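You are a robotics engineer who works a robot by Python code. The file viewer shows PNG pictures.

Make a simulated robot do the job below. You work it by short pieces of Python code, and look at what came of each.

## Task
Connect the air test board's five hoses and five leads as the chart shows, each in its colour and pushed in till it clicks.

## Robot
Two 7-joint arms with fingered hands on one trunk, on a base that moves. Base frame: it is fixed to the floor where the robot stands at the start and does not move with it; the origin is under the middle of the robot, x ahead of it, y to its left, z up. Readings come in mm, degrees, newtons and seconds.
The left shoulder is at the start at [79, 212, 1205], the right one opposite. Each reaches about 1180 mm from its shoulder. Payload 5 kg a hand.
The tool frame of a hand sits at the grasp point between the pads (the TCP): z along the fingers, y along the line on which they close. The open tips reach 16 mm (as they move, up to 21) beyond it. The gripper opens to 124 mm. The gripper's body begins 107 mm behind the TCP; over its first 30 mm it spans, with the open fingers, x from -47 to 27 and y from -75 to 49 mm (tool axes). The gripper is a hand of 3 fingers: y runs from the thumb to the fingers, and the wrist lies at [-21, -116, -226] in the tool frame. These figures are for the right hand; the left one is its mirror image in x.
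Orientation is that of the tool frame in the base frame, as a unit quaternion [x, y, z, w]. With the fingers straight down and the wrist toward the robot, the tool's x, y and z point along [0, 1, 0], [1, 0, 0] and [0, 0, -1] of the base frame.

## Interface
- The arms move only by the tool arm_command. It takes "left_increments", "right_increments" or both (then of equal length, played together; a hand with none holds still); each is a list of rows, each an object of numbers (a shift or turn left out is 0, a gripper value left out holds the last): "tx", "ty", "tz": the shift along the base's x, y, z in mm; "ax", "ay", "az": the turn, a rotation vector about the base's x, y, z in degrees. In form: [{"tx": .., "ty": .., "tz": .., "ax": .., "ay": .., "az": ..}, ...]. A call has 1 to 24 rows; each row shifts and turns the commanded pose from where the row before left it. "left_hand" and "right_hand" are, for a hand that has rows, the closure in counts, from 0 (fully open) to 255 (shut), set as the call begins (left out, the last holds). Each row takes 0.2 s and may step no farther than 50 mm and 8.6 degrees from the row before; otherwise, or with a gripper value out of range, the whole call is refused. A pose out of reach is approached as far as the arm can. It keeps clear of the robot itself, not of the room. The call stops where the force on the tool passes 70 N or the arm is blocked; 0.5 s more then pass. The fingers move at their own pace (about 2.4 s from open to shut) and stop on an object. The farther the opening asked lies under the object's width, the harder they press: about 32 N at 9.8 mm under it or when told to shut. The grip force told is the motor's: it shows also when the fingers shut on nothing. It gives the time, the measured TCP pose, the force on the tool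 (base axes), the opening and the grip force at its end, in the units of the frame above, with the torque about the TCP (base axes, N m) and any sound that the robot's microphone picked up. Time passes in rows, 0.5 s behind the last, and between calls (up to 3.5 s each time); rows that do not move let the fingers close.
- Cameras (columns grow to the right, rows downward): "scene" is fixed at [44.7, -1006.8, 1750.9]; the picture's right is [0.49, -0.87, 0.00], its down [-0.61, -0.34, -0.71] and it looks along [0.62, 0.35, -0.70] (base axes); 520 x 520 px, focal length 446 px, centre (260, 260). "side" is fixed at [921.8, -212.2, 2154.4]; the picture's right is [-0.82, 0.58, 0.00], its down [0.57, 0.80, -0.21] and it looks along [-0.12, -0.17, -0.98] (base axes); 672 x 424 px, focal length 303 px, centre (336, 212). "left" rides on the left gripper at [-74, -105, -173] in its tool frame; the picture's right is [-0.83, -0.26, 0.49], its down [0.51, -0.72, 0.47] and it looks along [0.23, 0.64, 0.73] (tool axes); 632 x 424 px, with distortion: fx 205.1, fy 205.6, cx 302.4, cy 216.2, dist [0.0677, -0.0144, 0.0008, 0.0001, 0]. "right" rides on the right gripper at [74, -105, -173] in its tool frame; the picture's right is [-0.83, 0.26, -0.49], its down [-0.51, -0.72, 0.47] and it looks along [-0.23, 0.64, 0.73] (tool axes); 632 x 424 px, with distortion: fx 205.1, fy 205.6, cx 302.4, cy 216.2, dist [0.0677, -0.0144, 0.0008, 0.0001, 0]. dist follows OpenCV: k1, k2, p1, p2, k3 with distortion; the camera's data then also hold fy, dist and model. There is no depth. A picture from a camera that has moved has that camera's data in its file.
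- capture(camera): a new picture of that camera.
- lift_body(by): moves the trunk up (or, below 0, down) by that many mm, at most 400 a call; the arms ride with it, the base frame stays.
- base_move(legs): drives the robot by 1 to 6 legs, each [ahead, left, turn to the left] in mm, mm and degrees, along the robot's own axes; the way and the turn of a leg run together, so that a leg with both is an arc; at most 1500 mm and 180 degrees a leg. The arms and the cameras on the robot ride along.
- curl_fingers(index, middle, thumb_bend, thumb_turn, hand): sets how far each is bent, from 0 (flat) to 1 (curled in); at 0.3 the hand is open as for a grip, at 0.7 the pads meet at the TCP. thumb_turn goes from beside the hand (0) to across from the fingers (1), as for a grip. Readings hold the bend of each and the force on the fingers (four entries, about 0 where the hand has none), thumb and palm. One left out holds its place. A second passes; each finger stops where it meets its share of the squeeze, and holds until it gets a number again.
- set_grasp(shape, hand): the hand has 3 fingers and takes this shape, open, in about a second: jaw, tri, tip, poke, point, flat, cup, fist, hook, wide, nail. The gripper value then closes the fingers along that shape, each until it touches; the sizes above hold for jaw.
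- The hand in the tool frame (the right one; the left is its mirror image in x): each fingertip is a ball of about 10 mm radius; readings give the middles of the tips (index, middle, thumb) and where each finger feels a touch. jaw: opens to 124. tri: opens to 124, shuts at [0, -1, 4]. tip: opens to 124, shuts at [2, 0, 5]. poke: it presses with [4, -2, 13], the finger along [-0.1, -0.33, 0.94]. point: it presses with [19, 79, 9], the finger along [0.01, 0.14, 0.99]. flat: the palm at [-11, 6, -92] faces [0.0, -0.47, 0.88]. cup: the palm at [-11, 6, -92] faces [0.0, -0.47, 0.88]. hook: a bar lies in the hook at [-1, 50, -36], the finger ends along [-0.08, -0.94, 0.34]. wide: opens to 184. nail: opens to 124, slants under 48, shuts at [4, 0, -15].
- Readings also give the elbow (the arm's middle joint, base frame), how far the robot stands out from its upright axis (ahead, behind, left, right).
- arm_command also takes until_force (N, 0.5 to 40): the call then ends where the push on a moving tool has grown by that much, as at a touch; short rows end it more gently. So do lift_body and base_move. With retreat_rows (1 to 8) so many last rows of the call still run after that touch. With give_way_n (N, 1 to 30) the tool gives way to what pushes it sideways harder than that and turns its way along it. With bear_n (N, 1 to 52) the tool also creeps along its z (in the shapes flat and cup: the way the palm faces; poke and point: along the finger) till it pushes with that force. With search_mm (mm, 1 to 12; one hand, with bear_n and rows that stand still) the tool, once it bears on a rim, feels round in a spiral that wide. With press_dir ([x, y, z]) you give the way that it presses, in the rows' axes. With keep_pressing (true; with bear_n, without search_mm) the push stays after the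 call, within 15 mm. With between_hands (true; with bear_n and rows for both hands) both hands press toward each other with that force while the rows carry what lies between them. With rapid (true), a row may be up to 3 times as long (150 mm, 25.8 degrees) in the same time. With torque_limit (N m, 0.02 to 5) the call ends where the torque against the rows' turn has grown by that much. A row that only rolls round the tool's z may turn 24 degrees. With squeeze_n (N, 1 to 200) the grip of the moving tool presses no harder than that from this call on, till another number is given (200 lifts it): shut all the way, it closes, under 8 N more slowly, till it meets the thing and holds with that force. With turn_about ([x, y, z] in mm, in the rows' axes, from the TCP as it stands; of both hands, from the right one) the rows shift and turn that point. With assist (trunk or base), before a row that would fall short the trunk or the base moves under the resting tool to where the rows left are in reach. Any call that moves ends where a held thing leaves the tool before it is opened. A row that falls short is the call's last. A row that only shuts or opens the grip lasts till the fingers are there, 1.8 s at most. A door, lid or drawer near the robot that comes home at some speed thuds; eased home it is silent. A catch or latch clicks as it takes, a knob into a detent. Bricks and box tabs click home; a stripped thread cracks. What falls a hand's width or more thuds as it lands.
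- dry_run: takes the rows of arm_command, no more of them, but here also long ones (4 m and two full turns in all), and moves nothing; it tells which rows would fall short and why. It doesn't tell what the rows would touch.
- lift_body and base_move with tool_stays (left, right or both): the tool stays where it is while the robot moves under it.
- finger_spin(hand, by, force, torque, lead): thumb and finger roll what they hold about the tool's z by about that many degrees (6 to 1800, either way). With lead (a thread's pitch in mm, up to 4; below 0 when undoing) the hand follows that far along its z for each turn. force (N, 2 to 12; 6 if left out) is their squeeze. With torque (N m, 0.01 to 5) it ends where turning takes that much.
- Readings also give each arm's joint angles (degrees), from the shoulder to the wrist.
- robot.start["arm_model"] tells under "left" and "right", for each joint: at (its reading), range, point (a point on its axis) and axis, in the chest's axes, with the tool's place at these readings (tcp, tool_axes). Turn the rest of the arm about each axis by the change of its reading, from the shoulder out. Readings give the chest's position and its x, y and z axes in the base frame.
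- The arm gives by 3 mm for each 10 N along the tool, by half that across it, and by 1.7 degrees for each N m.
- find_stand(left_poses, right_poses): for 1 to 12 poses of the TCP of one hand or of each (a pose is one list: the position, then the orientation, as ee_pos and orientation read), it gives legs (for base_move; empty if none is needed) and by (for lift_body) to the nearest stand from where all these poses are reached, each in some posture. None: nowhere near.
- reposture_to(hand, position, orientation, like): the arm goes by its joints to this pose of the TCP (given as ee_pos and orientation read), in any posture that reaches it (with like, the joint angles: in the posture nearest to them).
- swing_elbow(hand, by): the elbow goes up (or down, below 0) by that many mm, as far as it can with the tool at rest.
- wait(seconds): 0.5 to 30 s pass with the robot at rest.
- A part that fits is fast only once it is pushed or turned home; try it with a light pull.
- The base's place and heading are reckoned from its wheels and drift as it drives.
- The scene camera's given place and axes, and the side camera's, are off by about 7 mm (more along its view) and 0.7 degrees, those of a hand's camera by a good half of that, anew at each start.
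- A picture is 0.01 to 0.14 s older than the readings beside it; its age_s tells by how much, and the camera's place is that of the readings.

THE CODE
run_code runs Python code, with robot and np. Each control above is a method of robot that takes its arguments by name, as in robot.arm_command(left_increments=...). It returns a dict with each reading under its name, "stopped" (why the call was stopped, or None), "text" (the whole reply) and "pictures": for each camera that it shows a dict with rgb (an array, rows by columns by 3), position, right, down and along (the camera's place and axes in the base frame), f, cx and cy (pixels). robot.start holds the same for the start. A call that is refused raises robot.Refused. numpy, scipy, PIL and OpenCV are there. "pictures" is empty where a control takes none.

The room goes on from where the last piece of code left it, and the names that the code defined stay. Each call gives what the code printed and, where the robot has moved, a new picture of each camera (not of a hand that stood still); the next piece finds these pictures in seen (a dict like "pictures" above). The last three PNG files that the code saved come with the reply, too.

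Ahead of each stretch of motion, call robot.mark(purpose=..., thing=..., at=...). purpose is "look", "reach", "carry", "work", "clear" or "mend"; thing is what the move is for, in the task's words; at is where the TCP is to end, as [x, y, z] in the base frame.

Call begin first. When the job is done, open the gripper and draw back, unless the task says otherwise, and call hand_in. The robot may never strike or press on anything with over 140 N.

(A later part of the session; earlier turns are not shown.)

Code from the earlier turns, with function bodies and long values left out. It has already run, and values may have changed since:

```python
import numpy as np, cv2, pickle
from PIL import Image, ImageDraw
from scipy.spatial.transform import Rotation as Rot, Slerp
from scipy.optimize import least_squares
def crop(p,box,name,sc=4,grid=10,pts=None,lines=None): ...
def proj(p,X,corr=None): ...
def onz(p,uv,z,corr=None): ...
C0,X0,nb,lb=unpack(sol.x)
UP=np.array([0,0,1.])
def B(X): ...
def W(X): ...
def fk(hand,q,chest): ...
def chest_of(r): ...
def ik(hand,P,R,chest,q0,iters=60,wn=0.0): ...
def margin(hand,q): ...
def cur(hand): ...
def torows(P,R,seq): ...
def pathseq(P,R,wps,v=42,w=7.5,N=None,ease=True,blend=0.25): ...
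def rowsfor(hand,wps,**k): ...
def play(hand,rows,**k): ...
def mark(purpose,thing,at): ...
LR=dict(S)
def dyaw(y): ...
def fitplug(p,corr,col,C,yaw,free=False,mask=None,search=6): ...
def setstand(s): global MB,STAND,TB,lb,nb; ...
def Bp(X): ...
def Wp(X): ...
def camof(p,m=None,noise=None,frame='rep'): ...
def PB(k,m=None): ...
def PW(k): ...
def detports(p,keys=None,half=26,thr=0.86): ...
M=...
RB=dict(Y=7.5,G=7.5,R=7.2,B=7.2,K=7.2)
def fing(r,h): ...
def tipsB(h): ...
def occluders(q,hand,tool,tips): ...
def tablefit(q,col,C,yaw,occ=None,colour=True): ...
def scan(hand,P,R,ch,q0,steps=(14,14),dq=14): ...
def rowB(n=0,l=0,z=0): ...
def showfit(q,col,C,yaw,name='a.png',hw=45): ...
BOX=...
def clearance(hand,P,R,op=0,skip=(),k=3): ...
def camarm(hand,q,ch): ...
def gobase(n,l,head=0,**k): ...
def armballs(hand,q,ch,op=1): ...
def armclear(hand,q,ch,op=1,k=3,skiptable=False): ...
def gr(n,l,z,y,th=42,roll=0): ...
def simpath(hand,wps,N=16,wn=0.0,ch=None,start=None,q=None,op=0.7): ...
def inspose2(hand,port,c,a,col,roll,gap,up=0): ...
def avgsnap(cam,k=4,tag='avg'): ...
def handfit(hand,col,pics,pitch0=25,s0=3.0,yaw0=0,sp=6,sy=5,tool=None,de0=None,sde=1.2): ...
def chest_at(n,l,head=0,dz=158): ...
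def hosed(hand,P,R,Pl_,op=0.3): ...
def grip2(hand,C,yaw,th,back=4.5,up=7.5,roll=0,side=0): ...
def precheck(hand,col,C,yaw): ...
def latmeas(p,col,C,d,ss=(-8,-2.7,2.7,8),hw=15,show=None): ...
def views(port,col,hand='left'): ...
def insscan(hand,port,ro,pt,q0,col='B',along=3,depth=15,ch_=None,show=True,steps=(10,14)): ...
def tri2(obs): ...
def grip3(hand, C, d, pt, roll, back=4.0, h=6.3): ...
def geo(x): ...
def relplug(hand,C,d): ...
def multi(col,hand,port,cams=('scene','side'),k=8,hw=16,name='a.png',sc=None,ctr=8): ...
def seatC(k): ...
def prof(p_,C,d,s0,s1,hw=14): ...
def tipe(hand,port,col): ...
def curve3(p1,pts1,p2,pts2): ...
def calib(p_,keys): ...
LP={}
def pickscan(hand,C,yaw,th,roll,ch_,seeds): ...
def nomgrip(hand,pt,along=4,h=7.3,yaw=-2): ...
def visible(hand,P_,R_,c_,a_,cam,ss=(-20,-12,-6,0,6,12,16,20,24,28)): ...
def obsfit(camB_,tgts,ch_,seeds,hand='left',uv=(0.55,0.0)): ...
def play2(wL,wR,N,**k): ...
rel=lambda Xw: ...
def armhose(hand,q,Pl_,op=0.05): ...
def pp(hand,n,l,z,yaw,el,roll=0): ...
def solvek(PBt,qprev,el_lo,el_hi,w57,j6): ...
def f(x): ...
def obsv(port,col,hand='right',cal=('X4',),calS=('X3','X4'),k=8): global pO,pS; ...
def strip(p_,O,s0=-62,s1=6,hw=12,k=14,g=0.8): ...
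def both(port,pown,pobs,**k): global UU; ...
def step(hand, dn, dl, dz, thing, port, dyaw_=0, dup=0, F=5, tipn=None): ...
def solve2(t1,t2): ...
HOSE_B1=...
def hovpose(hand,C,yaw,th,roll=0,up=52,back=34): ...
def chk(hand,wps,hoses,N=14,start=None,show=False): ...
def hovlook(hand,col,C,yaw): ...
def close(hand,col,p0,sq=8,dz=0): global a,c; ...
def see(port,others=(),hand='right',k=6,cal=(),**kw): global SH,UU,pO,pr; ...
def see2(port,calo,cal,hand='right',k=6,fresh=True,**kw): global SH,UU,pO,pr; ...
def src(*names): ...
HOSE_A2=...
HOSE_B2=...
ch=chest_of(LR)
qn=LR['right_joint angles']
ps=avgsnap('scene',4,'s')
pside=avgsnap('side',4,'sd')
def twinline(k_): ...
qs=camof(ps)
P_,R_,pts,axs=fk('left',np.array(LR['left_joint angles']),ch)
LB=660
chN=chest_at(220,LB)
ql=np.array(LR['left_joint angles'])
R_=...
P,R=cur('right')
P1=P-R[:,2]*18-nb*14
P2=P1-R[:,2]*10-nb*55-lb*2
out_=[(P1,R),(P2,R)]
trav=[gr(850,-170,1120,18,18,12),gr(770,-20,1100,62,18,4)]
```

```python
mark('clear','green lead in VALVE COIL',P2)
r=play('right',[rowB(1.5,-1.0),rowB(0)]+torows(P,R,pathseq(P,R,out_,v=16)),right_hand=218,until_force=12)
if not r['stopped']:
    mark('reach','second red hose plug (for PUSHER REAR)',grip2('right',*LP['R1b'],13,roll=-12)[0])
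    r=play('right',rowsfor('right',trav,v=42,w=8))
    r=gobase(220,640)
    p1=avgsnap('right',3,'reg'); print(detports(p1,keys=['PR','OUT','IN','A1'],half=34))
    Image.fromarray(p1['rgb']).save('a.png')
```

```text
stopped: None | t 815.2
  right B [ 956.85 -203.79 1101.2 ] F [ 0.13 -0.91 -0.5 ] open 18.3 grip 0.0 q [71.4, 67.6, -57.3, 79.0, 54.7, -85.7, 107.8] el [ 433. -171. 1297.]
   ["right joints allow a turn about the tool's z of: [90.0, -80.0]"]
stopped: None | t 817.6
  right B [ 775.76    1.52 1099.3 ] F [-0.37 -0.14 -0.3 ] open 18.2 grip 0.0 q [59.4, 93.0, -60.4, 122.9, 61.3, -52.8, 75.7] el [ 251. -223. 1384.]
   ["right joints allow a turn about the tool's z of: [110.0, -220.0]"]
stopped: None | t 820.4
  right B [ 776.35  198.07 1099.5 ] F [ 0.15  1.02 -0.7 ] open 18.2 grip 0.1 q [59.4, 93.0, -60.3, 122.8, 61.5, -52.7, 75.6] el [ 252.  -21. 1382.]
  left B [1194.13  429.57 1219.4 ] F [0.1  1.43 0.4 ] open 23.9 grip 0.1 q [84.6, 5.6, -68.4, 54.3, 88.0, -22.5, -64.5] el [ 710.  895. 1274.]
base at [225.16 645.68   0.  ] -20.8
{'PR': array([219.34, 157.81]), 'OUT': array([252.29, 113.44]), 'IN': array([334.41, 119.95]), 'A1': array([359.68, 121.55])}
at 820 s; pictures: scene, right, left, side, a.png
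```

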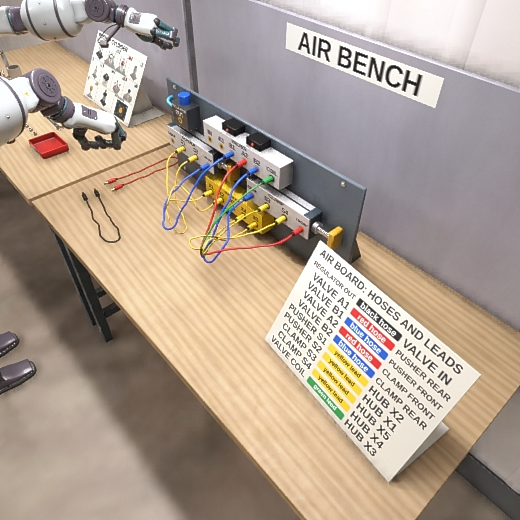

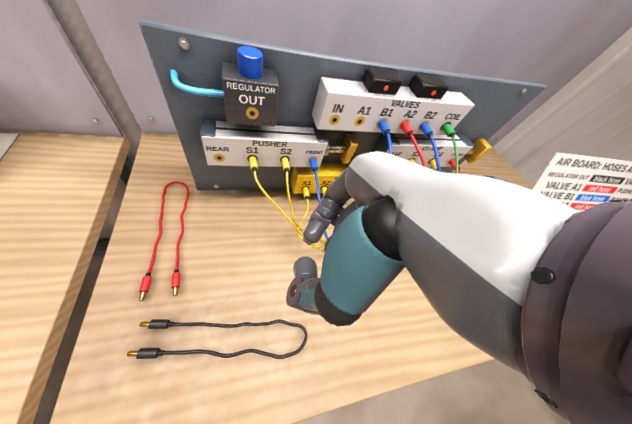

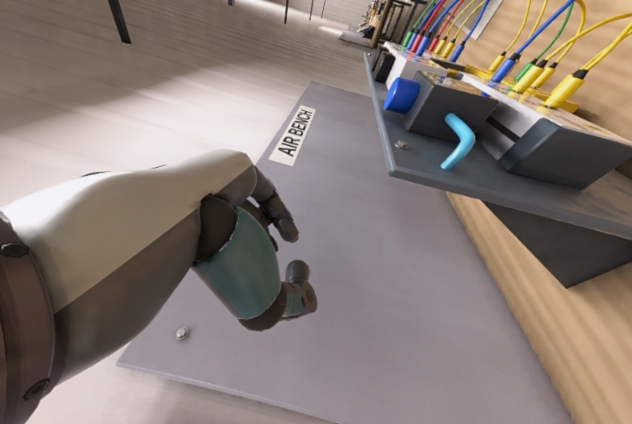

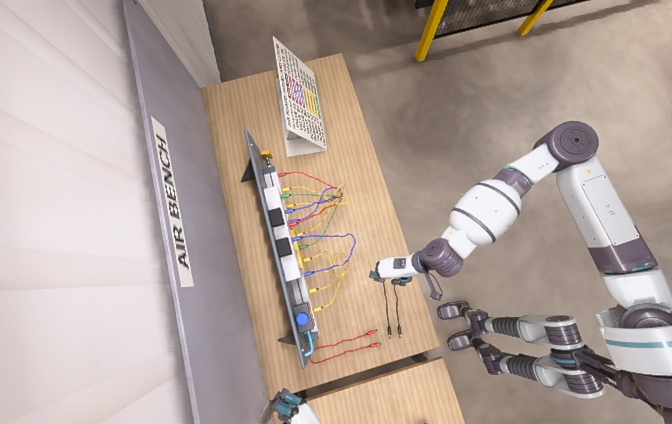

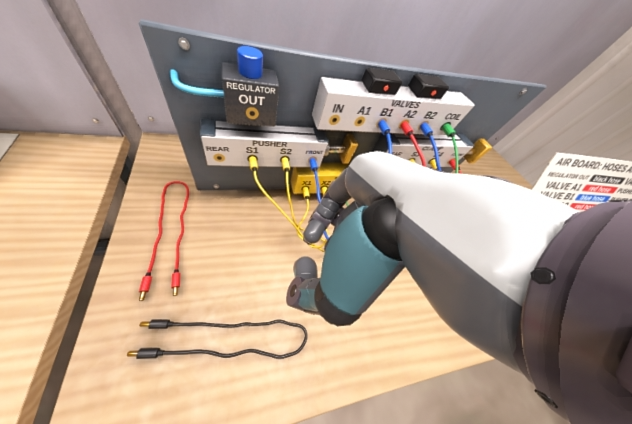

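```python
LPB={'R1a':([865,416,827.5],177),'R1b':([866,366.5,827.5],184),'Ka':([787,379.4,827.5],79),'Kb':([746.7,389.3,827.5],81.5)}
x0=M['stand'][STAND].copy(); print(STAND,x0)
p1['obs']=detports(p1,keys=['PR','OUT','IN','A1'],half=22)
def f(x):
    m=dict(M); m['stand']={**M['stand'],STAND:x}
    return np.r_[((proj(camof(p1,m,None,'B'),np.array([PB(k) for k in p1['obs']]))-np.array(list(p1['obs'].values())))/0.3).ravel()]
o=least_squares(f,x0); print(o.x,np.round(o.fun*0.3,2), np.sqrt(np.diag(np.linalg.inv(o.jac.T@o.jac))))
M['stand'][STAND]=o.x; setstand(STAND)
q1=camof(p1)
for k_ in LPB:
    C0=Wp(LPB[k_][0]); C_,y_,s=fitplug(q1,None,k_[0],C0,LPB[k_][1],search=8); C_,y_,s=tablefit(q1,k_[0],C_,y_,None,colour=False); print(k_,Bp(C_),round(y_,1),round(s)); LP[k_]=(C_,y_)
print(Bp(np.r_[LR['robot x, y, heading'][:2],0]))
```

```text
8 [-20.66  -5.47 -22.9 ]
[-20.79  -1.83 -27.44] [-0.    0.07 -0.13 -0.06  0.07 -0.06  0.11 -0.02] [0.23 0.78 4.2 ]
R1a [811.03 433.58 827.5 ] 179.7 -128
R1b [774.88 391.54 827.5 ] 138.7 55
Ka [783.87 355.98 827.5 ] 80.1 178
Kb [744.94 467.78 827.5 ] 69.4 -46
[227.32 641.65   0.  ]
at 820 s; pictures: none, as the robot has not moved
```

```python
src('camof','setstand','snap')
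q1=camof(p1)
print([proj(q1,PW(k)) for k in ('PR','OUT')])
crop(p1,(110,240,210,370),'a.png',6,pts=[proj(q1,Wp(LPB[k][0])) for k in LPB])
for k_,u in (('R1a',(145.3,284)),('R1b',(175.7,279)),('Ka',(158,324)),('Kb',(148,353))): print(k_,Bp(onz(q1,u,827.5)))
```

```text
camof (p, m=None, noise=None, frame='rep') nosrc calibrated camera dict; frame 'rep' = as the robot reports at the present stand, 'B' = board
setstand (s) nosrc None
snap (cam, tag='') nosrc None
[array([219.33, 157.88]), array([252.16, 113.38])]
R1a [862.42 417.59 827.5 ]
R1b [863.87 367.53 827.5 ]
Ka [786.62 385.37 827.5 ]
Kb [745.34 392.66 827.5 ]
at 820 s; pictures: a.png
```

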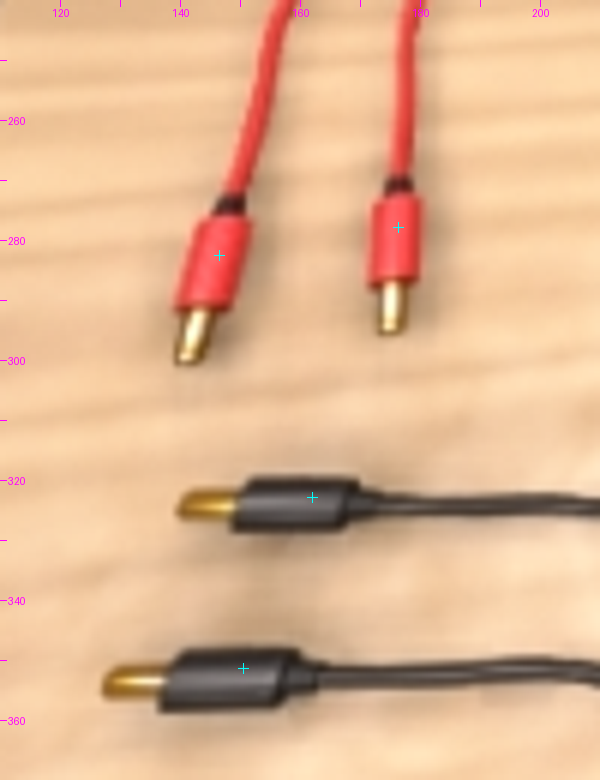

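```python
for k_,u in (('R1a',(145.4,283.3)),('R1b',(175.7,279.6)),('Ka',(159,324)),('Kb',(148.3,353.3))):
    C0=onz(q1,u,827.5); y0=LPB[k_][1]
    C_,y_,s=fitplug(q1,None,k_[0],C0,y0,search=4); C2,y2,s2=tablefit(camof(p1),k_[0],C0,y0,None,colour=False); print(k_,Bp(C0),'|',Bp(C_),round(y_,1),round(s,2),'|',Bp(C2),round(y2,1),round(s2))
    LP[k_]=(C0,y0)
print(q1.keys()); print(p1.keys())
```

```text
R1a [863.77 417.67 827.5 ] | [808.23 433.64 827.5 ] 175.9 0.47 | [864.54 416.89 827.5 ] 172.7 251
R1b [862.64 367.39 827.5 ] | [775.18 381.87 827.5 ] 177.4 0.29 | [860.76 366.39 827.5 ] 186.9 253
Ka [786.3  383.82 827.5 ] | [781.11 360.7  827.5 ] 80.4 0.32 | [786.07 383.83 827.5 ] 78.2 447
Kb [744.8  392.15 827.5 ] | [743.17 466.08 827.5 ] 80.5 0.35 | [744.98 392.65 827.5 ] 78.4 507
dict_keys(['position', 'right', 'down', 'along', 'f', 'cx', 'cy', 'fy', 'dist', 'model', 'age_s', 'rgb', 'cam', 'tag', 'stand', 'tool', 'tips', 'obs'])
dict_keys(['position', 'right', 'down', 'along', 'f', 'cx', 'cy', 'fy', 'dist', 'model', 'age_s', 'rgb', 'cam', 'tag', 'stand', 'tool', 'tips', 'obs'])
at 820 s; pictures: none, as the robot has not moved
```

```python
import types
def gl_names(fn,seen_=None,depth=0):
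    seen_=seen_ if seen_ is not None else {}
    def walk(co):
        for n_ in co.co_names:
            if n_ in globals() and n_ not in seen_:
                v=globals()[n_]; seen_[n_]=type(v).__name__
                if isinstance(v,types.FunctionType) and v.__globals__ is globals(): walk(v.__code__)
        for k in co.co_consts:
            if isinstance(k,types.CodeType): walk(k)
    walk(fn.__code__); return seen_
print(gl_names(fitplug))
allg={}
for n_ in ('hovlook','descend3','handfit','see2','step','feed','pulltest','chk','insscan','play2','obsfit','close'): gl_names(globals()[n_],allg)
print({k:v for k,v in allg.items() if v not in ('function','module')})
```

```text
{'np': 'module', 'winof': 'function', 'proj': 'function', 'camRT': 'function', 'Rot': 'type', 'cylpts': 'function', 'unit': 'function', 'UP': 'ndarray', 'pi': 'int', 'RB': 'dict', 'LB': 'int', 'dyaw': 'function', 'W': 'function', 'MB': 'ndarray', 'plugcost': 'function', 'colscore': 'function', 'hullsd': 'function', 'ConvexHull': 'type', 'minimize': 'function', 'x': 'ndarray'}
{'robot': 'Robot', 'STAND': 'int', 'LR': 'dict', 'Rot': 'type', 'PICS': 'list', 'M': 'dict', 'HE0': 'dict', 'TB': 'ndarray', 'MB': 'ndarray', 'r_': 'tuple', 'UP': 'ndarray', 'pi': 'int', 'RB': 'dict', 'LB': 'int', 'ConvexHull': 'type', 'x': 'ndarray', 'c_': 'ndarray', 'DIM': 'dict', 'Slerp': 'type', 'LOG': 'list', 'S': 'dict', 'COL': 'str', 'HH': 'dict', 'pr': 'dict', 'pO': 'dict', 'nb': 'ndarray', 'lb': 'ndarray', 'rowof': 'dict', 'CF_': 'dict', 'PCOL': 'dict', 'UU': 'ndarray', 'c': 'ndarray', 'a': 'ndarray', 'P_ref': 'ndarray', 'e_ref': 'ndarray', 'AM': 'dict', 'BOX': 'dict', 'CT': 'cKDTree', 'ch': 'tuple', 'DONE': 'list', 'camL': 'ndarray', 'RcL': 'ndarray', 'rg': 'ndarray'}
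at 820 s; pictures: none, as the robot has not moved
```

```python
import dis
print(RB)
for n_,v in list(globals().items()):
    if isinstance(v,types.FunctionType) and v.__globals__ is globals():
        cos=[v.__code__]+[k for k in v.__code__.co_consts if isinstance(k,types.CodeType)]
        for co in cos:
            ins=list(dis.get_instructions(co))
            for i,x_ in enumerate(ins):
                if x_.argval=='LB' : print(n_,[(y.opname,y.argval) for y in ins[max(0,i-2):i+4]])
```

```text
{'Y': 7.5, 'G': 7.5, 'R': 7.2, 'B': 7.2, 'K': 7.2}
plugcost [('POP_JUMP_IF_TRUE', 254), ('POP_TOP', None), ('LOAD_GLOBAL', 'LB'), ('STORE_FAST', 'L'), ('LOAD_GLOBAL', 'hullsd'), ('LOAD_GLOBAL', 'proj')]
winof [('LOAD_FAST', 'col'), ('BINARY_SUBSCR', None), ('LOAD_GLOBAL', 'LB'), ('UNARY_NEGATIVE', None), ('LOAD_CONST', 2), ('BINARY_OP', 11)]
winof [('LOAD_CONST', 2), ('BINARY_OP', 11), ('LOAD_GLOBAL', 'LB'), ('LOAD_CONST', 2), ('BINARY_OP', 11), ('CALL', 5)]
fitplug [('BINARY_SUBSCR', None), ('BINARY_OP', 0), ('LOAD_GLOBAL', 'LB'), ('LOAD_FAST', 'o'), ('LOAD_ATTR', 'x'), ('LOAD_CONST', 4)]
fitplug [('BINARY_SUBSCR', None), ('BINARY_OP', 0), ('LOAD_GLOBAL', 'LB'), ('LOAD_FAST', 'x'), ('LOAD_CONST', 4), ('BINARY_SUBSCR', None)]
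at 820 s; pictures: none, as the robot has not moved
```

```python
LB=28.0
for k_ in LP:
    if k_ in LPB:
        C_,y_,s=fitplug(q1,None,k_[0],*LP[k_],search=4); C2,y2,s2=tablefit(camof(p1),k_[0],C_,y_,None,colour=False); print(k_,Bp(C_),round(y_,1),round(s,2),'|',Bp(C2),round(y2,1),round(s2)); LP[k_]=((C_+C2)/2,(y_+y2)/2)
ch=chest_of(LR)
o_=obsfit(np.array((1006,540,1120),float),['PR','OUT','IN','A1'],ch,[LR['left_joint angles']]); qL=o_[0][1]
PL,RL=fk('left',qL,ch)[:2]; P0,R0=fk('left',np.array(LR['left_joint angles']),ch)[:2]; Pc,Rc_=cur('left'); PL=PL+(Pc-P0); print(B(PL-Pc),np.degrees(Rot.from_matrix(RL@Rc_.T).magnitude()))
YS1=np.array([[1050,205,981],[1010,205,980],[970,195,960],[930,160,915],[890,120,870]],float)
Hv,Gp=hovpose('right',*LP['R1b'],13,roll=-12,up=50,back=14)
via=[gr(790,270,1040,115,14,-2),gr(842,345,945,168,13,-9)]
o=chk('right',via+[Hv,Gp],[YS1,HOSE_B1],N=16,show=True)
for wp in (Hv,Gp):
    q,e=ik('right',*wp,ch,o[-1][2].astype(float),60,0.0); print(np.round(q),camarm('right',q,ch),armclear('right',q,ch,0.3,3,True))
```

```text
R1a [863.23 416.54 827.5 ] 177.4 0.95 | [861.42 416.62 827.5 ] 180.1 274
R1b [862.91 366.74 827.5 ] 184.5 0.92 | [860.76 366.39 827.5 ] 186.9 253
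Ka [785.19 381.25 827.5 ] 77.7 0.85 | [786.07 383.85 827.5 ] 78.2 447
Kb [744.58 390.36 827.5 ] 78.0 0.85 | [744.98 392.65 827.5 ] 78.4 507
0.01 [ 73.   5. -61.  48. 103. -19. -60.] TCP [1190.  438. 1071.] cam [1006.  540. 1120.] x [0.8 0.6 0.2] z [ 0.5 -0.4 -0.7] el [ 674.  863. 1184.] wr [1050.  628. 1167.] [(67, 'card2', 'fore0')] (-3, 108)
[  -2.46   33.49 -147.91] 34.44877878720567
  worst ((23, 'reg', 'fore0'), array([875., 372., 863.]), array([ 61.,  43., -64.,  63., 117., -83., -84.]), np.float64(0.0), array([ 539.,  128., 1160.]))
  end ((29, 'pusher', 'fore0'), array([866., 372., 818.]), array([ 59.,  41., -64.,  59., 117., -82., -88.]), np.float64(0.0), array([ 540.,  142., 1142.])) max err 0.0
  hoses [(-17, 'fore0'), (81, 'fore0')] margin 22 camarm (93, 54) every row is in reach
    (212, 'reg', 'index') [ 777.  187. 1090.] [ 59.  92. -61. 122.  64. -48.  67.] [ 255.  -50. 1380.] [(206, 'index'), (214, 'index')]
    (207, 'reg', 'index') [ 779.  203. 1081.] [ 58.  91. -61. 121.  68. -45.  57.] [ 262.  -49. 1373.] [(198, 'index'), (217, 'index')]
    (204, 'reg', 'index') [ 781.  218. 1072.] [ 58.  90. -62. 119.  72. -42.  46.] [ 271.  -49. 1365.] [(189, 'index'), (212, 'middle')]
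    (201, 'reg', 'index') [ 784.  233. 1063.] [ 58.  88. -62. 118.  78. -40.  34.] [ 282.  -47. 1355.] [(189, 'index'), (222, 'middle')]
    (201, 'reg', 'index') [ 786.  248. 1053.] [ 58.  86. -62. 116.  84. -40.  21.] [ 295.  -45. 1344.] [(186, 'index'), (224, 'middle')]
    (198, 'reg', 'palm') [ 789.  263. 1044.] [ 58.  83. -62. 114.  90. -40.   9.] [ 310.  -42. 1331.] [(185, 'middle'), (234, 'middle')]
    (191, 'reg', 'palm') [ 795.  276. 1032.] [ 58.  81. -62. 111.  97. -42.  -4.] [ 328.  -37. 1316.] [(179, 'middle'), (233, 'middle')]
    (185, 'reg', 'palm') [ 803.  288. 1017.] [ 57.  77. -62. 107. 104. -44. -17.] [ 349.  -30. 1297.] [(170, 'middle'), (236, 'middle')]
    (180, 'reg', 'palm') [ 811.  300. 1002.] [ 57.  73. -61. 103. 109. -48. -29.] [ 371.  -20. 1278.] [(169, 'middle'), (230, 'wrist')]
    (176, 'pusher', 'palm') [819. 312. 987.] [ 57.  69. -61.  98. 113. -53. -39.] [ 394.   -7. 1257.] [(163, 'middle'), (206, 'wrist')]
    (158, 'reg', 'fore0') [827. 323. 973.] [ 57.  65. -61.  94. 116. -59. -48.] [ 419.    8. 1238.] [(163, 'wrist'), (187, 'fore0')]
    (127, 'reg', 'fore0') [835. 335. 958.] [ 58.  61. -61.  89. 117. -65. -57.] [ 444.   27. 1220.] [(139, 'wrist'), (168, 'fore0')]
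    (94, 'reg', 'fore0') [846. 347. 938.] [ 59.  56. -61.  83. 118. -71. -65.] [ 473.   51. 1202.] [(113, 'wrist'), (149, 'fore0')]
    (55, 'reg', 'fore0') [862. 360. 904.] [ 60.  49. -62.  73. 118. -77. -74.] [ 508.   87. 1180.] [(67, 'wrist'), (117, 'fore0')]
    (23, 'reg', 'fore0') [875. 372. 863.] [ 61.  43. -64.  63. 117. -83. -84.] [ 539.  128. 1160.] [(16, 'fore0'), (96, 'fore0')]
    (29, 'pusher', 'fore0') [866. 372. 818.] [ 59.  41. -64.  59. 117. -82. -88.] [ 540.  142. 1142.] [(-17, 'fore0'), (81, 'fore0')]
[ 62.  42. -64.  62. 117. -84. -85.] (96, 48) [(15, 'reg', 'fore0'), (19, 'pusher', 'fore0'), (48, 'knob', 'fore0')]
[ 59.  41. -64.  59. 117. -82. -88.] (93, 53) [(29, 'pusher', 'fore0'), (40, 'reg', 'fore0'), (70, 'table', 'palm')]
at 820 s; pictures: scene, side
```

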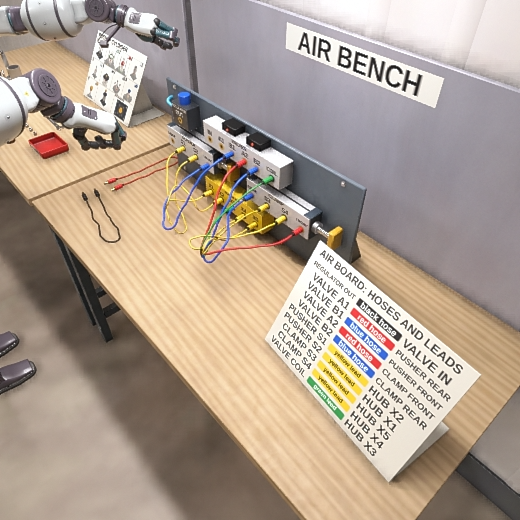

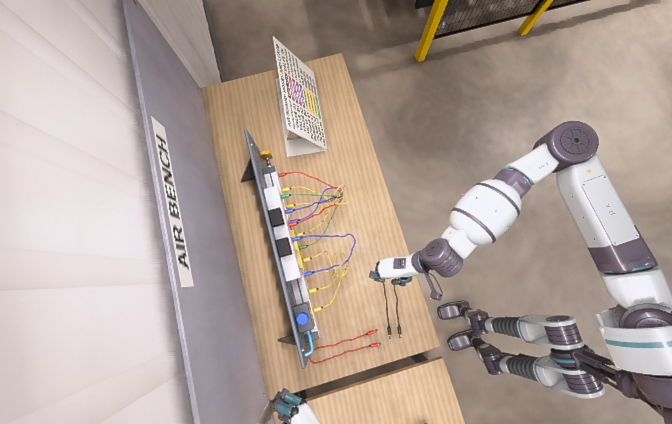

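```python
ps=avgsnap('scene',4,'s'); pside=avgsnap('side',4,'sd')
o_=curve3(p1,[(255,172),(260,185),(275,205),(292,222)],pside,[(323,307),(330,304),(335,297),(339,285),(341,277),(346,270)])
nm__,X_,r__=armballs('right',o[-1][2].astype(float),ch,0.3); print([(n_,np.round(x_).tolist(),round(rr_)) for n_,x_,rr_ in zip(nm__,X_,r__) if n_ in('wrist','fore0')])
S1P=np.array([[1050,205,981],[1014,205,981]],float)
for yw in (182,174):
  for th in (6,10,14):
    for ro in (-6,0,6):
        P_,R_=grip2('right',LP['R1b'][0],yw,th,back=4.5,up=6,roll=ro); q,e=ik('right',P_,R_,ch,np.array([68,45,-85,64,128,-70,-88.]),80,0.0)
        print(yw,th,ro,'twin',hosed('right',P_,R_,twinline('R1a'),0.45)[0]-4,'S1',armhose('right',q,S1P,0.3)[0]-4,'cord',armhose('right',q,YS1,0.3)[0],np.round(q),round(margin('right',q)),[x for x in armclear('right',q,ch,0.3,6,True) if x[2] not in('index','thumb','middle')][:1],camarm('right',q,ch))
```

```text
(255, 172) [[1016.0, 202.0, 977.0]]
(260, 185) [[983.0, 195.0, 974.0]]
(275, 205) [[952.0, 166.0, 946.0]]
(292, 222) [[927.0, 129.0, 914.0]]
[('fore0', [955.0, 214.0, 1010.0], 68), ('wrist', [942.0, 254.0, 975.0], 50)]
182 6 -6 twin 2 S1 35 cord 22 [ 69.  48. -85.  71. 124. -63. -87.] 40 [(63, 'pusher', 'fore0')] (72, 80)
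182 6 0 twin -2 S1 49 cord 42 [ 71.  48. -89.  73. 119. -61. -81.] 45 [(65, 'pusher', 'fore0')] (71, 81)
182 6 6 twin -4 S1 65 cord 62 [ 74.  47. -92.  76. 113. -60. -75.] 51 [(66, 'table', 'palm')] (70, 82)
182 10 -6 twin 2 S1 21 cord 13 [ 69.  46. -86.  67. 125. -67. -86.] 39 [(49, 'pusher', 'fore0')] (78, 74)
182 10 0 twin -2 S1 36 cord 33 [ 72.  46. -89.  70. 120. -65. -80.] 44 [(50, 'pusher', 'fore0')] (77, 76)
182 10 6 twin -4 S1 53 cord 53 [ 74.  46. -92.  72. 115. -64. -74.] 49 [(52, 'pusher', 'fore0')] (75, 77)
182 14 -6 twin 2 S1 8 cord 3 [ 70.  44. -86.  64. 127. -71. -85.] 37 [(35, 'pusher', 'fore0')] (83, 68)
182 14 0 twin -2 S1 24 cord 23 [ 72.  44. -89.  66. 122. -69. -79.] 42 [(36, 'pusher', 'fore0')] (82, 70)
182 14 6 twin -4 S1 42 cord 44 [ 75.  44. -93.  69. 117. -68. -74.] 47 [(38, 'pusher', 'fore0')] (80, 72)
174 6 -6 twin 2 S1 51 cord 32 [ 68.  50. -85.  74. 124. -57. -81.] 40 [(72, 'table', 'palm')] (64, 86)
174 6 0 twin -1 S1 59 cord 47 [ 71.  50. -89.  76. 118. -56. -74.] 46 [(69, 'table', 'palm')] (63, 87)
174 6 6 twin -4 S1 71 cord 64 [ 74.  49. -93.  78. 112. -55. -67.] 52 [(66, 'table', 'palm')] (61, 88)
174 10 -6 twin 2 S1 36 cord 19 [ 68.  49. -85.  71. 126. -61. -80.] 38 [(68, 'pusher', 'fore0')] (70, 81)
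174 10 0 twin -1 S1 45 cord 36 [ 71.  48. -89.  73. 120. -60. -74.] 44 [(66, 'pusher', 'fore0')] (69, 83)
174 10 6 twin -4 S1 58 cord 54 [ 74.  48. -93.  75. 115. -59. -67.] 49 [(65, 'pusher', 'fore0')] (67, 84)
174 14 -6 twin 2 S1 21 cord 7 [ 69.  47. -86.  67. 127. -65. -79.] 37 [(54, 'pusher', 'fore0')] (76, 76)
174 14 0 twin -1 S1 31 cord 25 [ 71.  47. -89.  69. 122. -64. -73.] 42 [(52, 'pusher', 'fore0')] (74, 78)
174 14 6 twin -4 S1 44 cord 43 [ 74.  46. -92.  71. 117. -63. -67.] 47 [(51, 'pusher', 'fore0')] (73, 79)
at 820 s; pictures: none, as the robot has not moved
```

```python
Hv,Gp=hovpose('right',LP['R1b'][0],175,12,roll=-4,up=50,back=12)
via=[gr(790,270,1040,112,14,0),gr(842,345,945,160,12,-3)]
o=chk('right',via+[Hv,Gp],[YS1,S1P],N=16)
oL=simpath('left',[(PL,RL)],N=8)
mark('reach','second red hose plug (for PUSHER REAR)',Gp[0])
r=play2([(PL,RL)],via+[Hv],20,right_hand=216)
C_,y_=hovlook('right','R',*LP['R1b'])
print(camarm('right',np.array(LR['right_joint angles']),ch))
```

```text
worst ((54, 'reg', 'fore0'), array([874., 367., 860.]), array([ 60.,  47., -64.,  72., 110., -73., -70.]), np.float64(0.0), array([ 517.,  101., 1168.]))
  end ((59, 'pusher', 'fore0'), array([867., 369., 817.]), array([ 57.,  45., -65.,  69., 110., -71., -74.]), np.float64(0.0), array([ 516.,  112., 1151.])) max err 0.0
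  hoses [(13, 'fore0'), (32, 'fore0')] margin 22 camarm (84, 67) every row is in reach
  worst ((67, 'card2', 'fore0'), array([1189.,  438., 1071.]), array([ 72.,   5., -59.,  48., 101., -20., -59.]), np.float64(0.0), array([ 673.,  861., 1179.]))
  end ((67, 'card2', 'fore0'), array([1189.,  438., 1071.]), array([ 72.,   5., -59.,  48., 101., -20., -59.]), np.float64(0.0), array([ 673.,  861., 1179.])) max err 0.0
stopped: None | t 824.9
  right B [881.65 396.   866.9 ] F [-0.47 -0.18  0.  ] open 18.2 grip 0.0 q [59.8, 46.4, -63.2, 71.8, 110.1, -74.2, -70.3] el [ 523.  133. 1166.]
  left B [1191.48  463.46 1073.3 ] F [ 0.08 -0.5  -0.2 ] open 23.9 grip 0.1 q [71.9, 4.5, -58.7, 47.6, 100.4, -19.7, -59.3] el [ 675.  887. 1181.]
   ["left joints allow a turn about the tool's z of: [30.0, 0.0]", "right joints allow a turn about the tool's z of: [220.0, -110.0]"]
plug [861.18 366.41 827.5 ] 184.2 291
(87, 63)
at 825 s; pictures: scene, right, left, side, a.png
```

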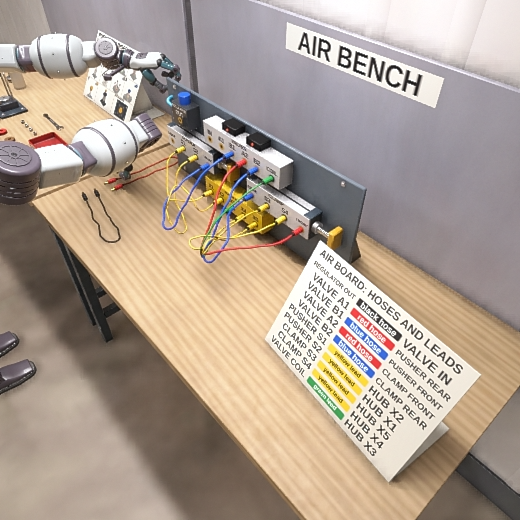

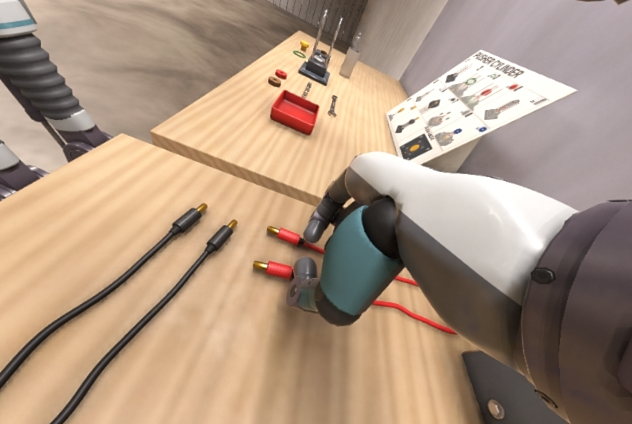

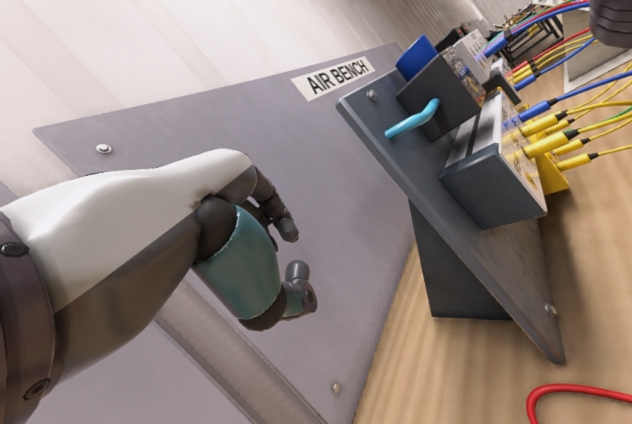

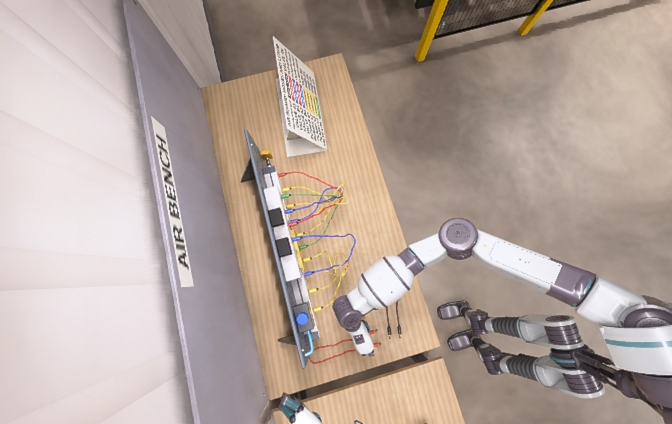

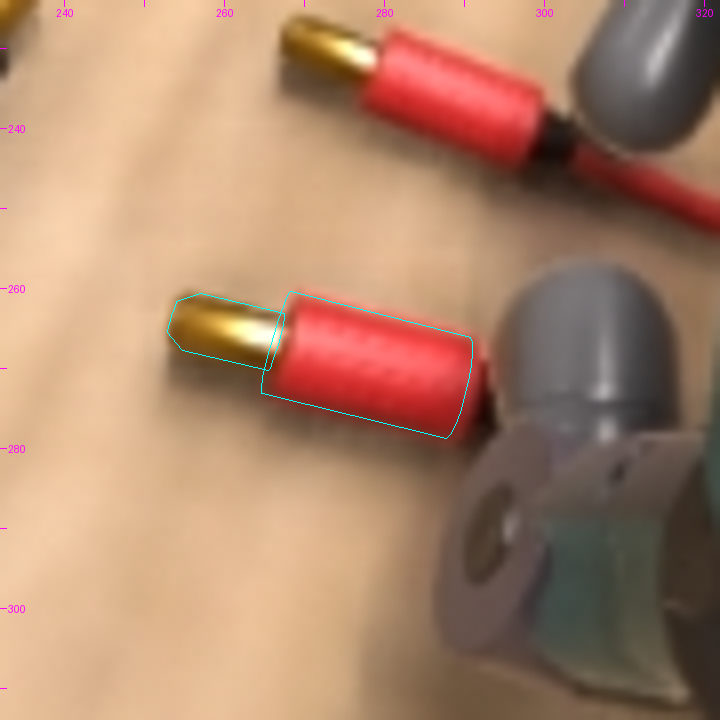

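```python
def descend4(C,yp,yh,th,col,via=(3,16),F=4,hand='right',**k):
    Pg,Rg=grip2(hand,C,yh,th,**k); d=dyaw(yp)
    r=play(hand,rowsfor(hand,[(Pg-via[0]*d+UP*via[1],Rg),(Pg,Rg)],v=12,w=4,blend=0.2),until_force=F); print('  off',B(cur(hand)[0]-Pg),'tips',tipsB(hand),'ff',r[hand+'_finger forces'])
    p=avgsnap(hand,2,'pre'); q=camof(p); oc=occluders(q,hand,cur(hand),LR[hand+'_fingertips']); C2_,y2_,s=tablefit(q,col,C,yp,oc,colour=False); showfit(q,col,C2_,y2_)
    t=np.array(tipsB(hand)); m=(t[0]+t[2])/2-Bp(C2_); dB=B(dyaw(y2_)); res=(-m@dB,m@np.cross([0,0,1.],dB),m[2]); print('  plug',np.round(Bp(C2_),1),round(y2_,1),'balls: behind %.1f left %.1f up %.1f'%res); return C2_,y2_,res
C,y2,res=descend4(C_,y_,176,12,'R',back=4.8,up=5.6,roll=-4,side=0)
```

```text
stopped: None | t 827.4
  right B [869.   394.09 819.  ] F [ 0.72 -0.48 -1.1 ] open 18.2 grip 0.2 q [57.7, 45.2, -64.6, 69.5, 109.7, -72.5, -73.8] el [ 523.  139. 1151.]
   ["right joints allow a turn about the tool's z of: [220.0, -110.0]"]
  off [-0.14 -2.61  1.08] tips [[865.5, 384.1, 834.9], [890.4, 356.9, 871.9], [865.7, 344.9, 834.2]] ff [0.4, 0.1, 0.0, 0.1, 0.0, 0.0]
  plug [861.1 365.6 827.5] 184.3 balls: behind 4.4 left 1.5 up 7.0
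at 827 s; pictures: scene, right, side, a.png
```

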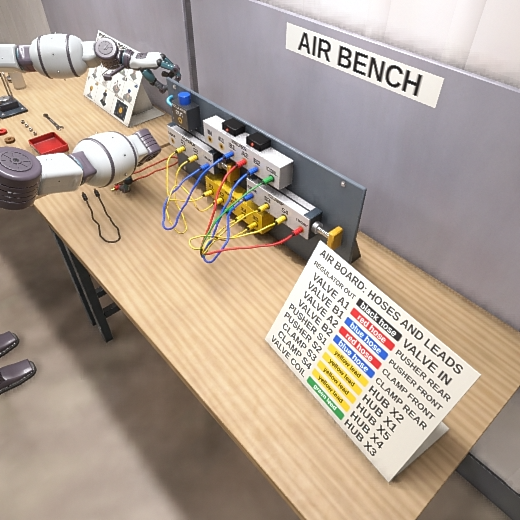

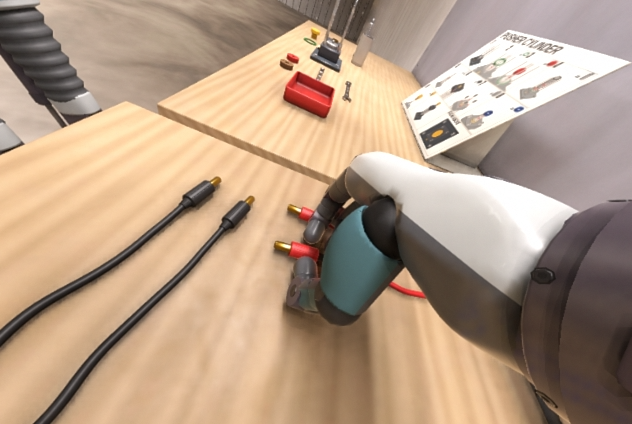

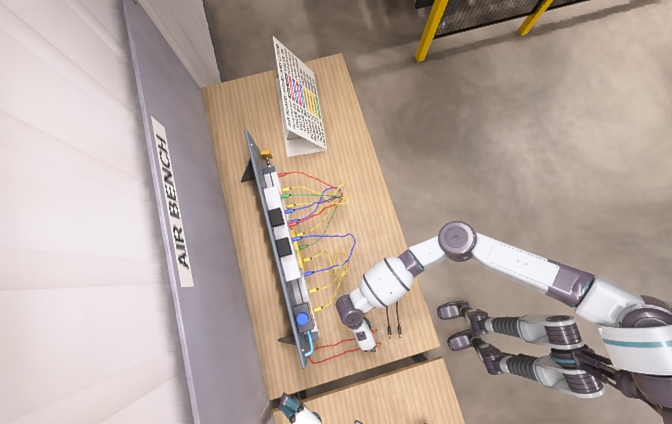

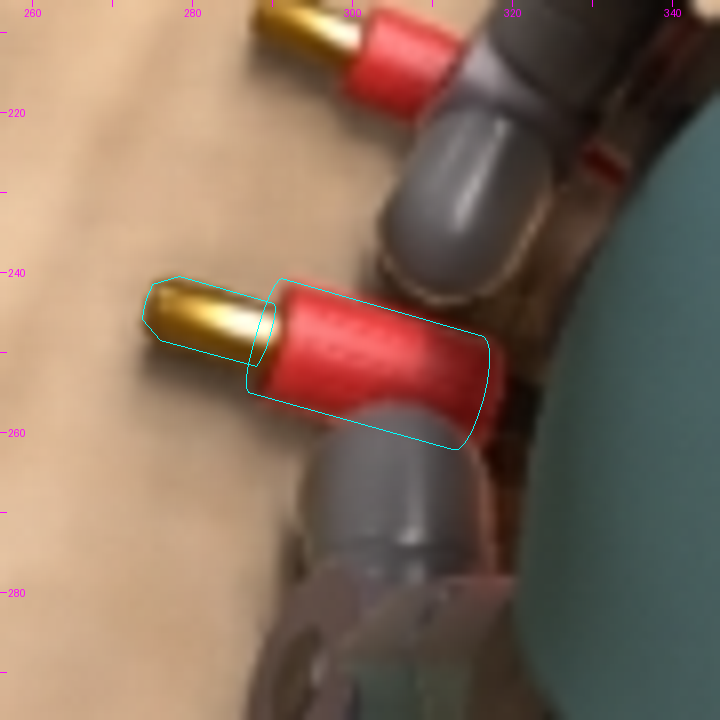

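```python
r=play('right',[dict(tz=-1.0),dict(tz=0)],right_hand=255,squeeze_n=8); fing(r,'right')
p=avgsnap('right',2,'shut'); c,a=handfit('right','R',[p],pitch0=12,s0=2.8,yaw0=-5,sp=1.5,sy=3,de0=5.5)
for ro in (-6,-2,2):
    P_,R_=inspose2('right','PR',c,a,'R',ro,-15); print(ro,clearance('right',P_,R_,0,skip=('PR',),k=4))
Pi,Ri=inspose2('right','PR',c,a,'R',-2,20,up=-1)
P,R=cur('right')
wps=[(P+UP*28+W([-8,0,0]),R),pp('right',830,352,935,150,8,0),pp('right',830,320,990,90,14,2),pp('right',885,288,1000,35,12,0),pp('right',955,273,985,6,4,-2),(Pi,Ri)]
o=chk('right',wps,[YS1,S1P],N=22,show=True)
```

```text
stopped: None | t 828.5
  right B [868.05 394.9  817.2 ] F [-0.15 -0.16 -0.5 ] open 8.9 grip 7.5 q [57.6, 45.1, -64.6, 69.3, 109.7, -72.4, -73.9] el [ 520.  140. 1151.]
   ['right_touch: [[2.7, 6.0, -11.1], -, [5.0, -7.8, -12.1]]', "right joints allow a turn about the tool's z of: [220.0, -110.0]"]
  tips [[6.2, 12.9, -15.2], [-12.5, -5.6, -60.2], [2.5, -14.8, -16.9]] ff [3.9, 0.0, 0.0, 0.0, 3.8, 0.0] bend [0.74, 0.94, 0.5, 1.0] mom [-0.02  0.03 -0.03]
in hand: centre [ 8.09 -2.34 -8.99] pitch 12.9 yaw -7.8 along 5.3 dy -0.67 h 6.0 (prior 5.5) score 249
-6 [(5.7, 'pusher', 'thumb'), (17.5, 'reg', 'index'), (17.7, 'S1', 'index'), (37.4, 'plate', 'cam')]
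-2 [(5.6, 'pusher', 'thumb'), (15.1, 'S1', 'index'), (16.8, 'reg', 'palm'), (26.2, 'plate', 'cam')]
2 [(5.4, 'pusher', 'thumb'), (12.3, 'S1', 'index'), (16.2, 'reg', 'palm'), (16.8, 'plate', 'cam')]
  worst ((40, 'pusher', 'thumb'), array([995., 268., 971.]), array([  66.,   39.,  -62.,   84.,   27., -112.,  131.]), np.float64(0.0), array([ 576.,  154., 1175.]))
  end ((40, 'pusher', 'thumb'), array([995., 268., 971.]), array([  66.,   39.,  -62.,   84.,   27., -112.,  131.]), np.float64(0.0), array([ 576.,  154., 1175.])) max err 0.0
  hoses [(26, 'index'), (28, 'index')] margin 3 camarm (-70, 82) every row is in reach
    (75, 'reg', 'fore0') [854. 365. 859.] [ 58.  50. -64.  77. 110. -70. -65.] [ 500.   84. 1168.] [(60, 'fore0'), (71, 'fore0')]
    (94, 'reg', 'fore0') [847. 361. 881.] [ 58.  53. -63.  82. 110. -67. -55.] [ 482.   64. 1180.] [(88, 'wrist'), (100, 'fore0')]
    (114, 'reg', 'fore0') [840. 357. 904.] [ 58.  57. -63.  87. 109. -63. -45.] [ 465.   46. 1195.] [(110, 'wrist'), (126, 'wrist')]
    (134, 'reg', 'fore0') [833. 353. 926.] [ 58.  60. -63.  91. 108. -59. -34.] [ 449.   30. 1211.] [(131, 'wrist'), (146, 'wrist')]
    (145, 'pusher', 'palm') [830. 349. 940.] [ 58.  63. -64.  95. 106. -54. -24.] [ 432.   16. 1224.] [(148, 'wrist'), (164, 'palm')]
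    (143, 'pusher', 'palm') [830. 344. 948.] [ 57.  66. -64.  98. 103. -49. -14.] [ 415.    5. 1235.] [(144, 'palm'), (157, 'palm')]
    (144, 'pusher', 'palm') [830. 340. 956.] [ 57.  68. -65. 101.  99. -44.  -3.] [ 400.   -5. 1247.] [(142, 'palm'), (154, 'palm')]
    (147, 'pusher', 'palm') [830. 335. 964.] [ 57.  71. -66. 105.  92. -40.  10.] [ 386.  -13. 1259.] [(141, 'palm'), (155, 'palm')]
    (153, 'pusher', 'palm') [830. 331. 972.] [ 57.  73. -67. 108.  83. -37.  26.] [ 374.  -20. 1270.] [(137, 'palm'), (153, 'palm')]
    (154, 'pusher', 'index') [830. 326. 980.] [ 57.  74. -67. 111.  73. -37.  42.] [ 364.  -24. 1278.] [(140, 'middle'), (156, 'palm')]
    (154, 'pusher', 'index') [831. 321. 988.] [ 57.  76. -66. 114.  63. -39.  59.] [ 356.  -27. 1283.] [(136, 'index'), (150, 'index')]
    (151, 'pusher', 'index') [836. 316. 991.] [ 56.  76. -65. 117.  53. -42.  74.] [ 355.  -27. 1281.] [(139, 'index'), (152, 'index')]
    (147, 'pusher', 'index') [845. 311. 993.] [ 55.  75. -64. 118.  44. -48.  87.] [ 360.  -25. 1274.] [(122, 'index'), (137, 'index')]
    (144, 'pusher', 'index') [854. 306. 994.] [ 54.  73. -63. 119.  38. -55.  98.] [ 368.  -20. 1265.] [(115, 'index'), (131, 'index')]
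    (142, 'pusher', 'index') [862. 301. 996.] [ 54.  71. -62. 120.  34. -63. 106.] [ 380.  -14. 1253.] [(114, 'index'), (130, 'index')]
    (141, 'pusher', 'index') [871. 296. 997.] [ 54.  68. -62. 120.  30. -71. 114.] [ 395.   -4. 1240.] [(109, 'index'), (126, 'index')]
    (140, 'pusher', 'index') [879. 291. 999.] [ 55.  65. -61. 119.  28. -80. 120.] [ 413.    7. 1226.] [(106, 'index'), (123, 'index')]
    (134, 'pusher', 'index') [893. 286. 998.] [ 56.  61. -61. 116.  27. -88. 125.] [ 438.   24. 1211.] [(92, 'index'), (111, 'index')]
    (119, 'pusher', 'index') [912. 282. 994.] [ 58.  56. -61. 111.  27. -96. 128.] [ 470.   49. 1195.] [(78, 'index'), (94, 'index')]
    (103, 'pusher', 'index') [932. 278. 990.] [  60.   51.  -61.  105.   27. -103.  131.] [ 501.   76. 1183.] [(66, 'index'), (78, 'index')]
    (83, 'pusher', 'index') [956. 273. 984.] [  62.   46.  -61.   97.   27. -109.  133.] [ 533.  108. 1175.] [(48, 'index'), (58, 'index')]
    (40, 'pusher', 'thumb') [995. 268. 971.] [  66.   39.  -62.   84.   27. -112.  131.] [ 576.  154. 1175.] [(26, 'index'), (28, 'index')]
at 829 s; pictures: scene, right, side, fit.png
```

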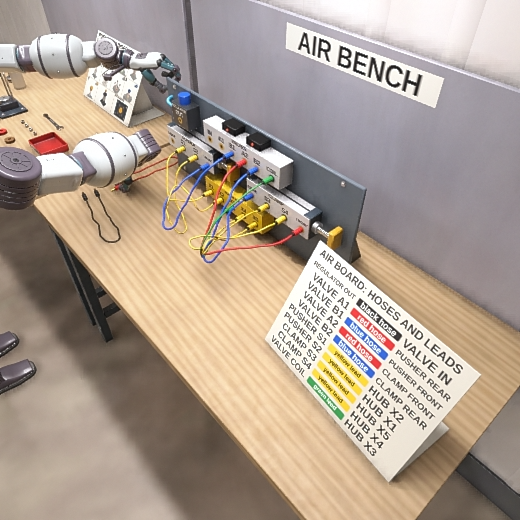

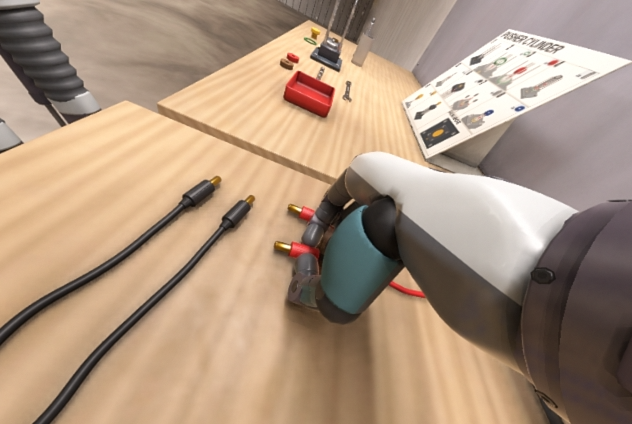

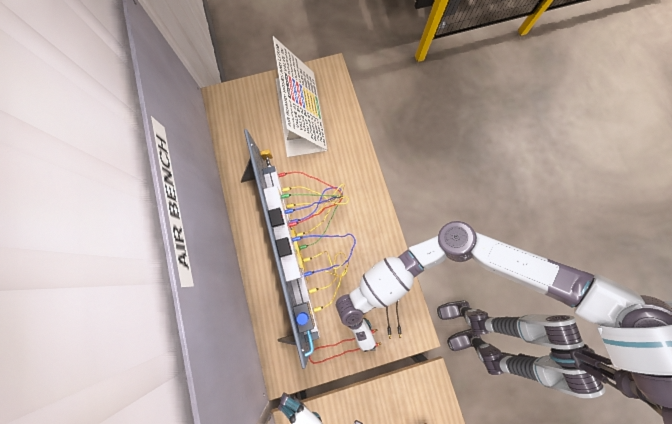

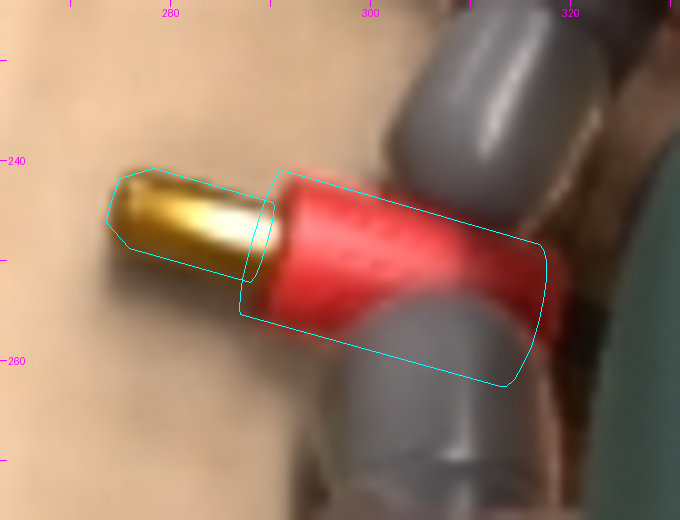

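```python
mark('carry','second red hose plug to PUSHER REAR',Pi)
wps=[(P+UP*28+W([-8,0,0]),R),pp('right',830,352,935,150,8,0),pp('right',838,318,992,78,14,2)]
rows=rowsfor('right',wps,v=26,w=7); print(len(rows))
r=play('right',rows,squeeze_n=200,right_hand=255); fing(r,'right')
p=avgsnap('right',3,'mid'); c,a=handfit('right','R',[p],pitch0=12,s0=2.5,yaw0=-5,sp=5,de0=6.0,sde=1.5)
Pi,Ri=inspose2('right','PR',c,a,'R',-2,20,up=-1)
w2=[pp('right',885,288,1000,35,12,0),pp('right',955,273,985,6,4,-2),(Pi,Ri)]
for k_,q_,el in scan('right',*cur('right'),ch,LR['right_joint angles'],(5,0),14):
    o=simpath('right',w2+[inspose2('right','PR',c,a,'R',-2,-15)],N=10,q=q_,op=0.2) if False else None
    q=q_.copy(); ms=[]
    for p_,r_ in pathseq(*cur('right'),w2+[inspose2('right','PR',c,a,'R',-2,-15)],N=10,ease=False):
        q,e=ik('right',p_,r_,ch,q,30,0.0); ms.append(margin('right',q))
    print(k_,np.round(el),np.round(q_),'->',np.round(q),round(min(ms)))
```

```text
18
stopped: None | t 832.6
  right B [840.37 346.1  993.1 ] F [0.49 0.4  0.  ] open 4.7 grip 32.5 q [53.1, 74.7, -62.8, 117.9, 47.0, -46.0, 82.6] el [ 358.    0. 1275.]
   ['right_touch: [[3.0, 5.9, -10.1], -, [4.8, -7.3, -11.1]]', "right joints allow a turn about the tool's z of: [110.0, -30.0]"]
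  tips [[5.5, 12.1, -13.4], [-11.8, -3.3, -70.7], [3.0, -14.1, -17.1]] ff [28.9, 0.0, 0.1, 0.0, 26.1, 0.1] bend [0.74, 1.0, 0.5, 1.0] mom [-0.02 -0.02  0.01]
in hand: centre [ 7.7  -1.41 -8.61] pitch 17.4 yaw -0.1 along 5.3 dy -0.40 h 5.3 (prior 6.0) score 545
0 [ 356.  -24. 1276.] [ 53.  75. -63. 118.  47. -46.  82.] -> [  64.   39.  -60.   83.   22. -103.  126.] 10
1 [ 362.  -26. 1294.] [ 62.  76. -73. 118.  47. -44.  85.] -> [  69.   40.  -69.   83.   28. -101.  130.] 12
2 [ 368.  -27. 1310.] [ 71.  76. -83. 118.  46. -42.  87.] -> [ 75.  42. -77.  83.  33. -98. 134.] 15
3 [ 374.  -27. 1326.] [ 80.  76. -94. 118.  46. -41.  90.] -> [ 80.  42. -86.  83.  38. -96. 138.] 18
4 [ 381.  -26. 1342.] [  89.   76. -104.  118.   45.  -39.   92.] -> [ 86.  42. -95.  83.  43. -93. 141.] 20
at 833 s; pictures: scene, right, side, fit.png
```

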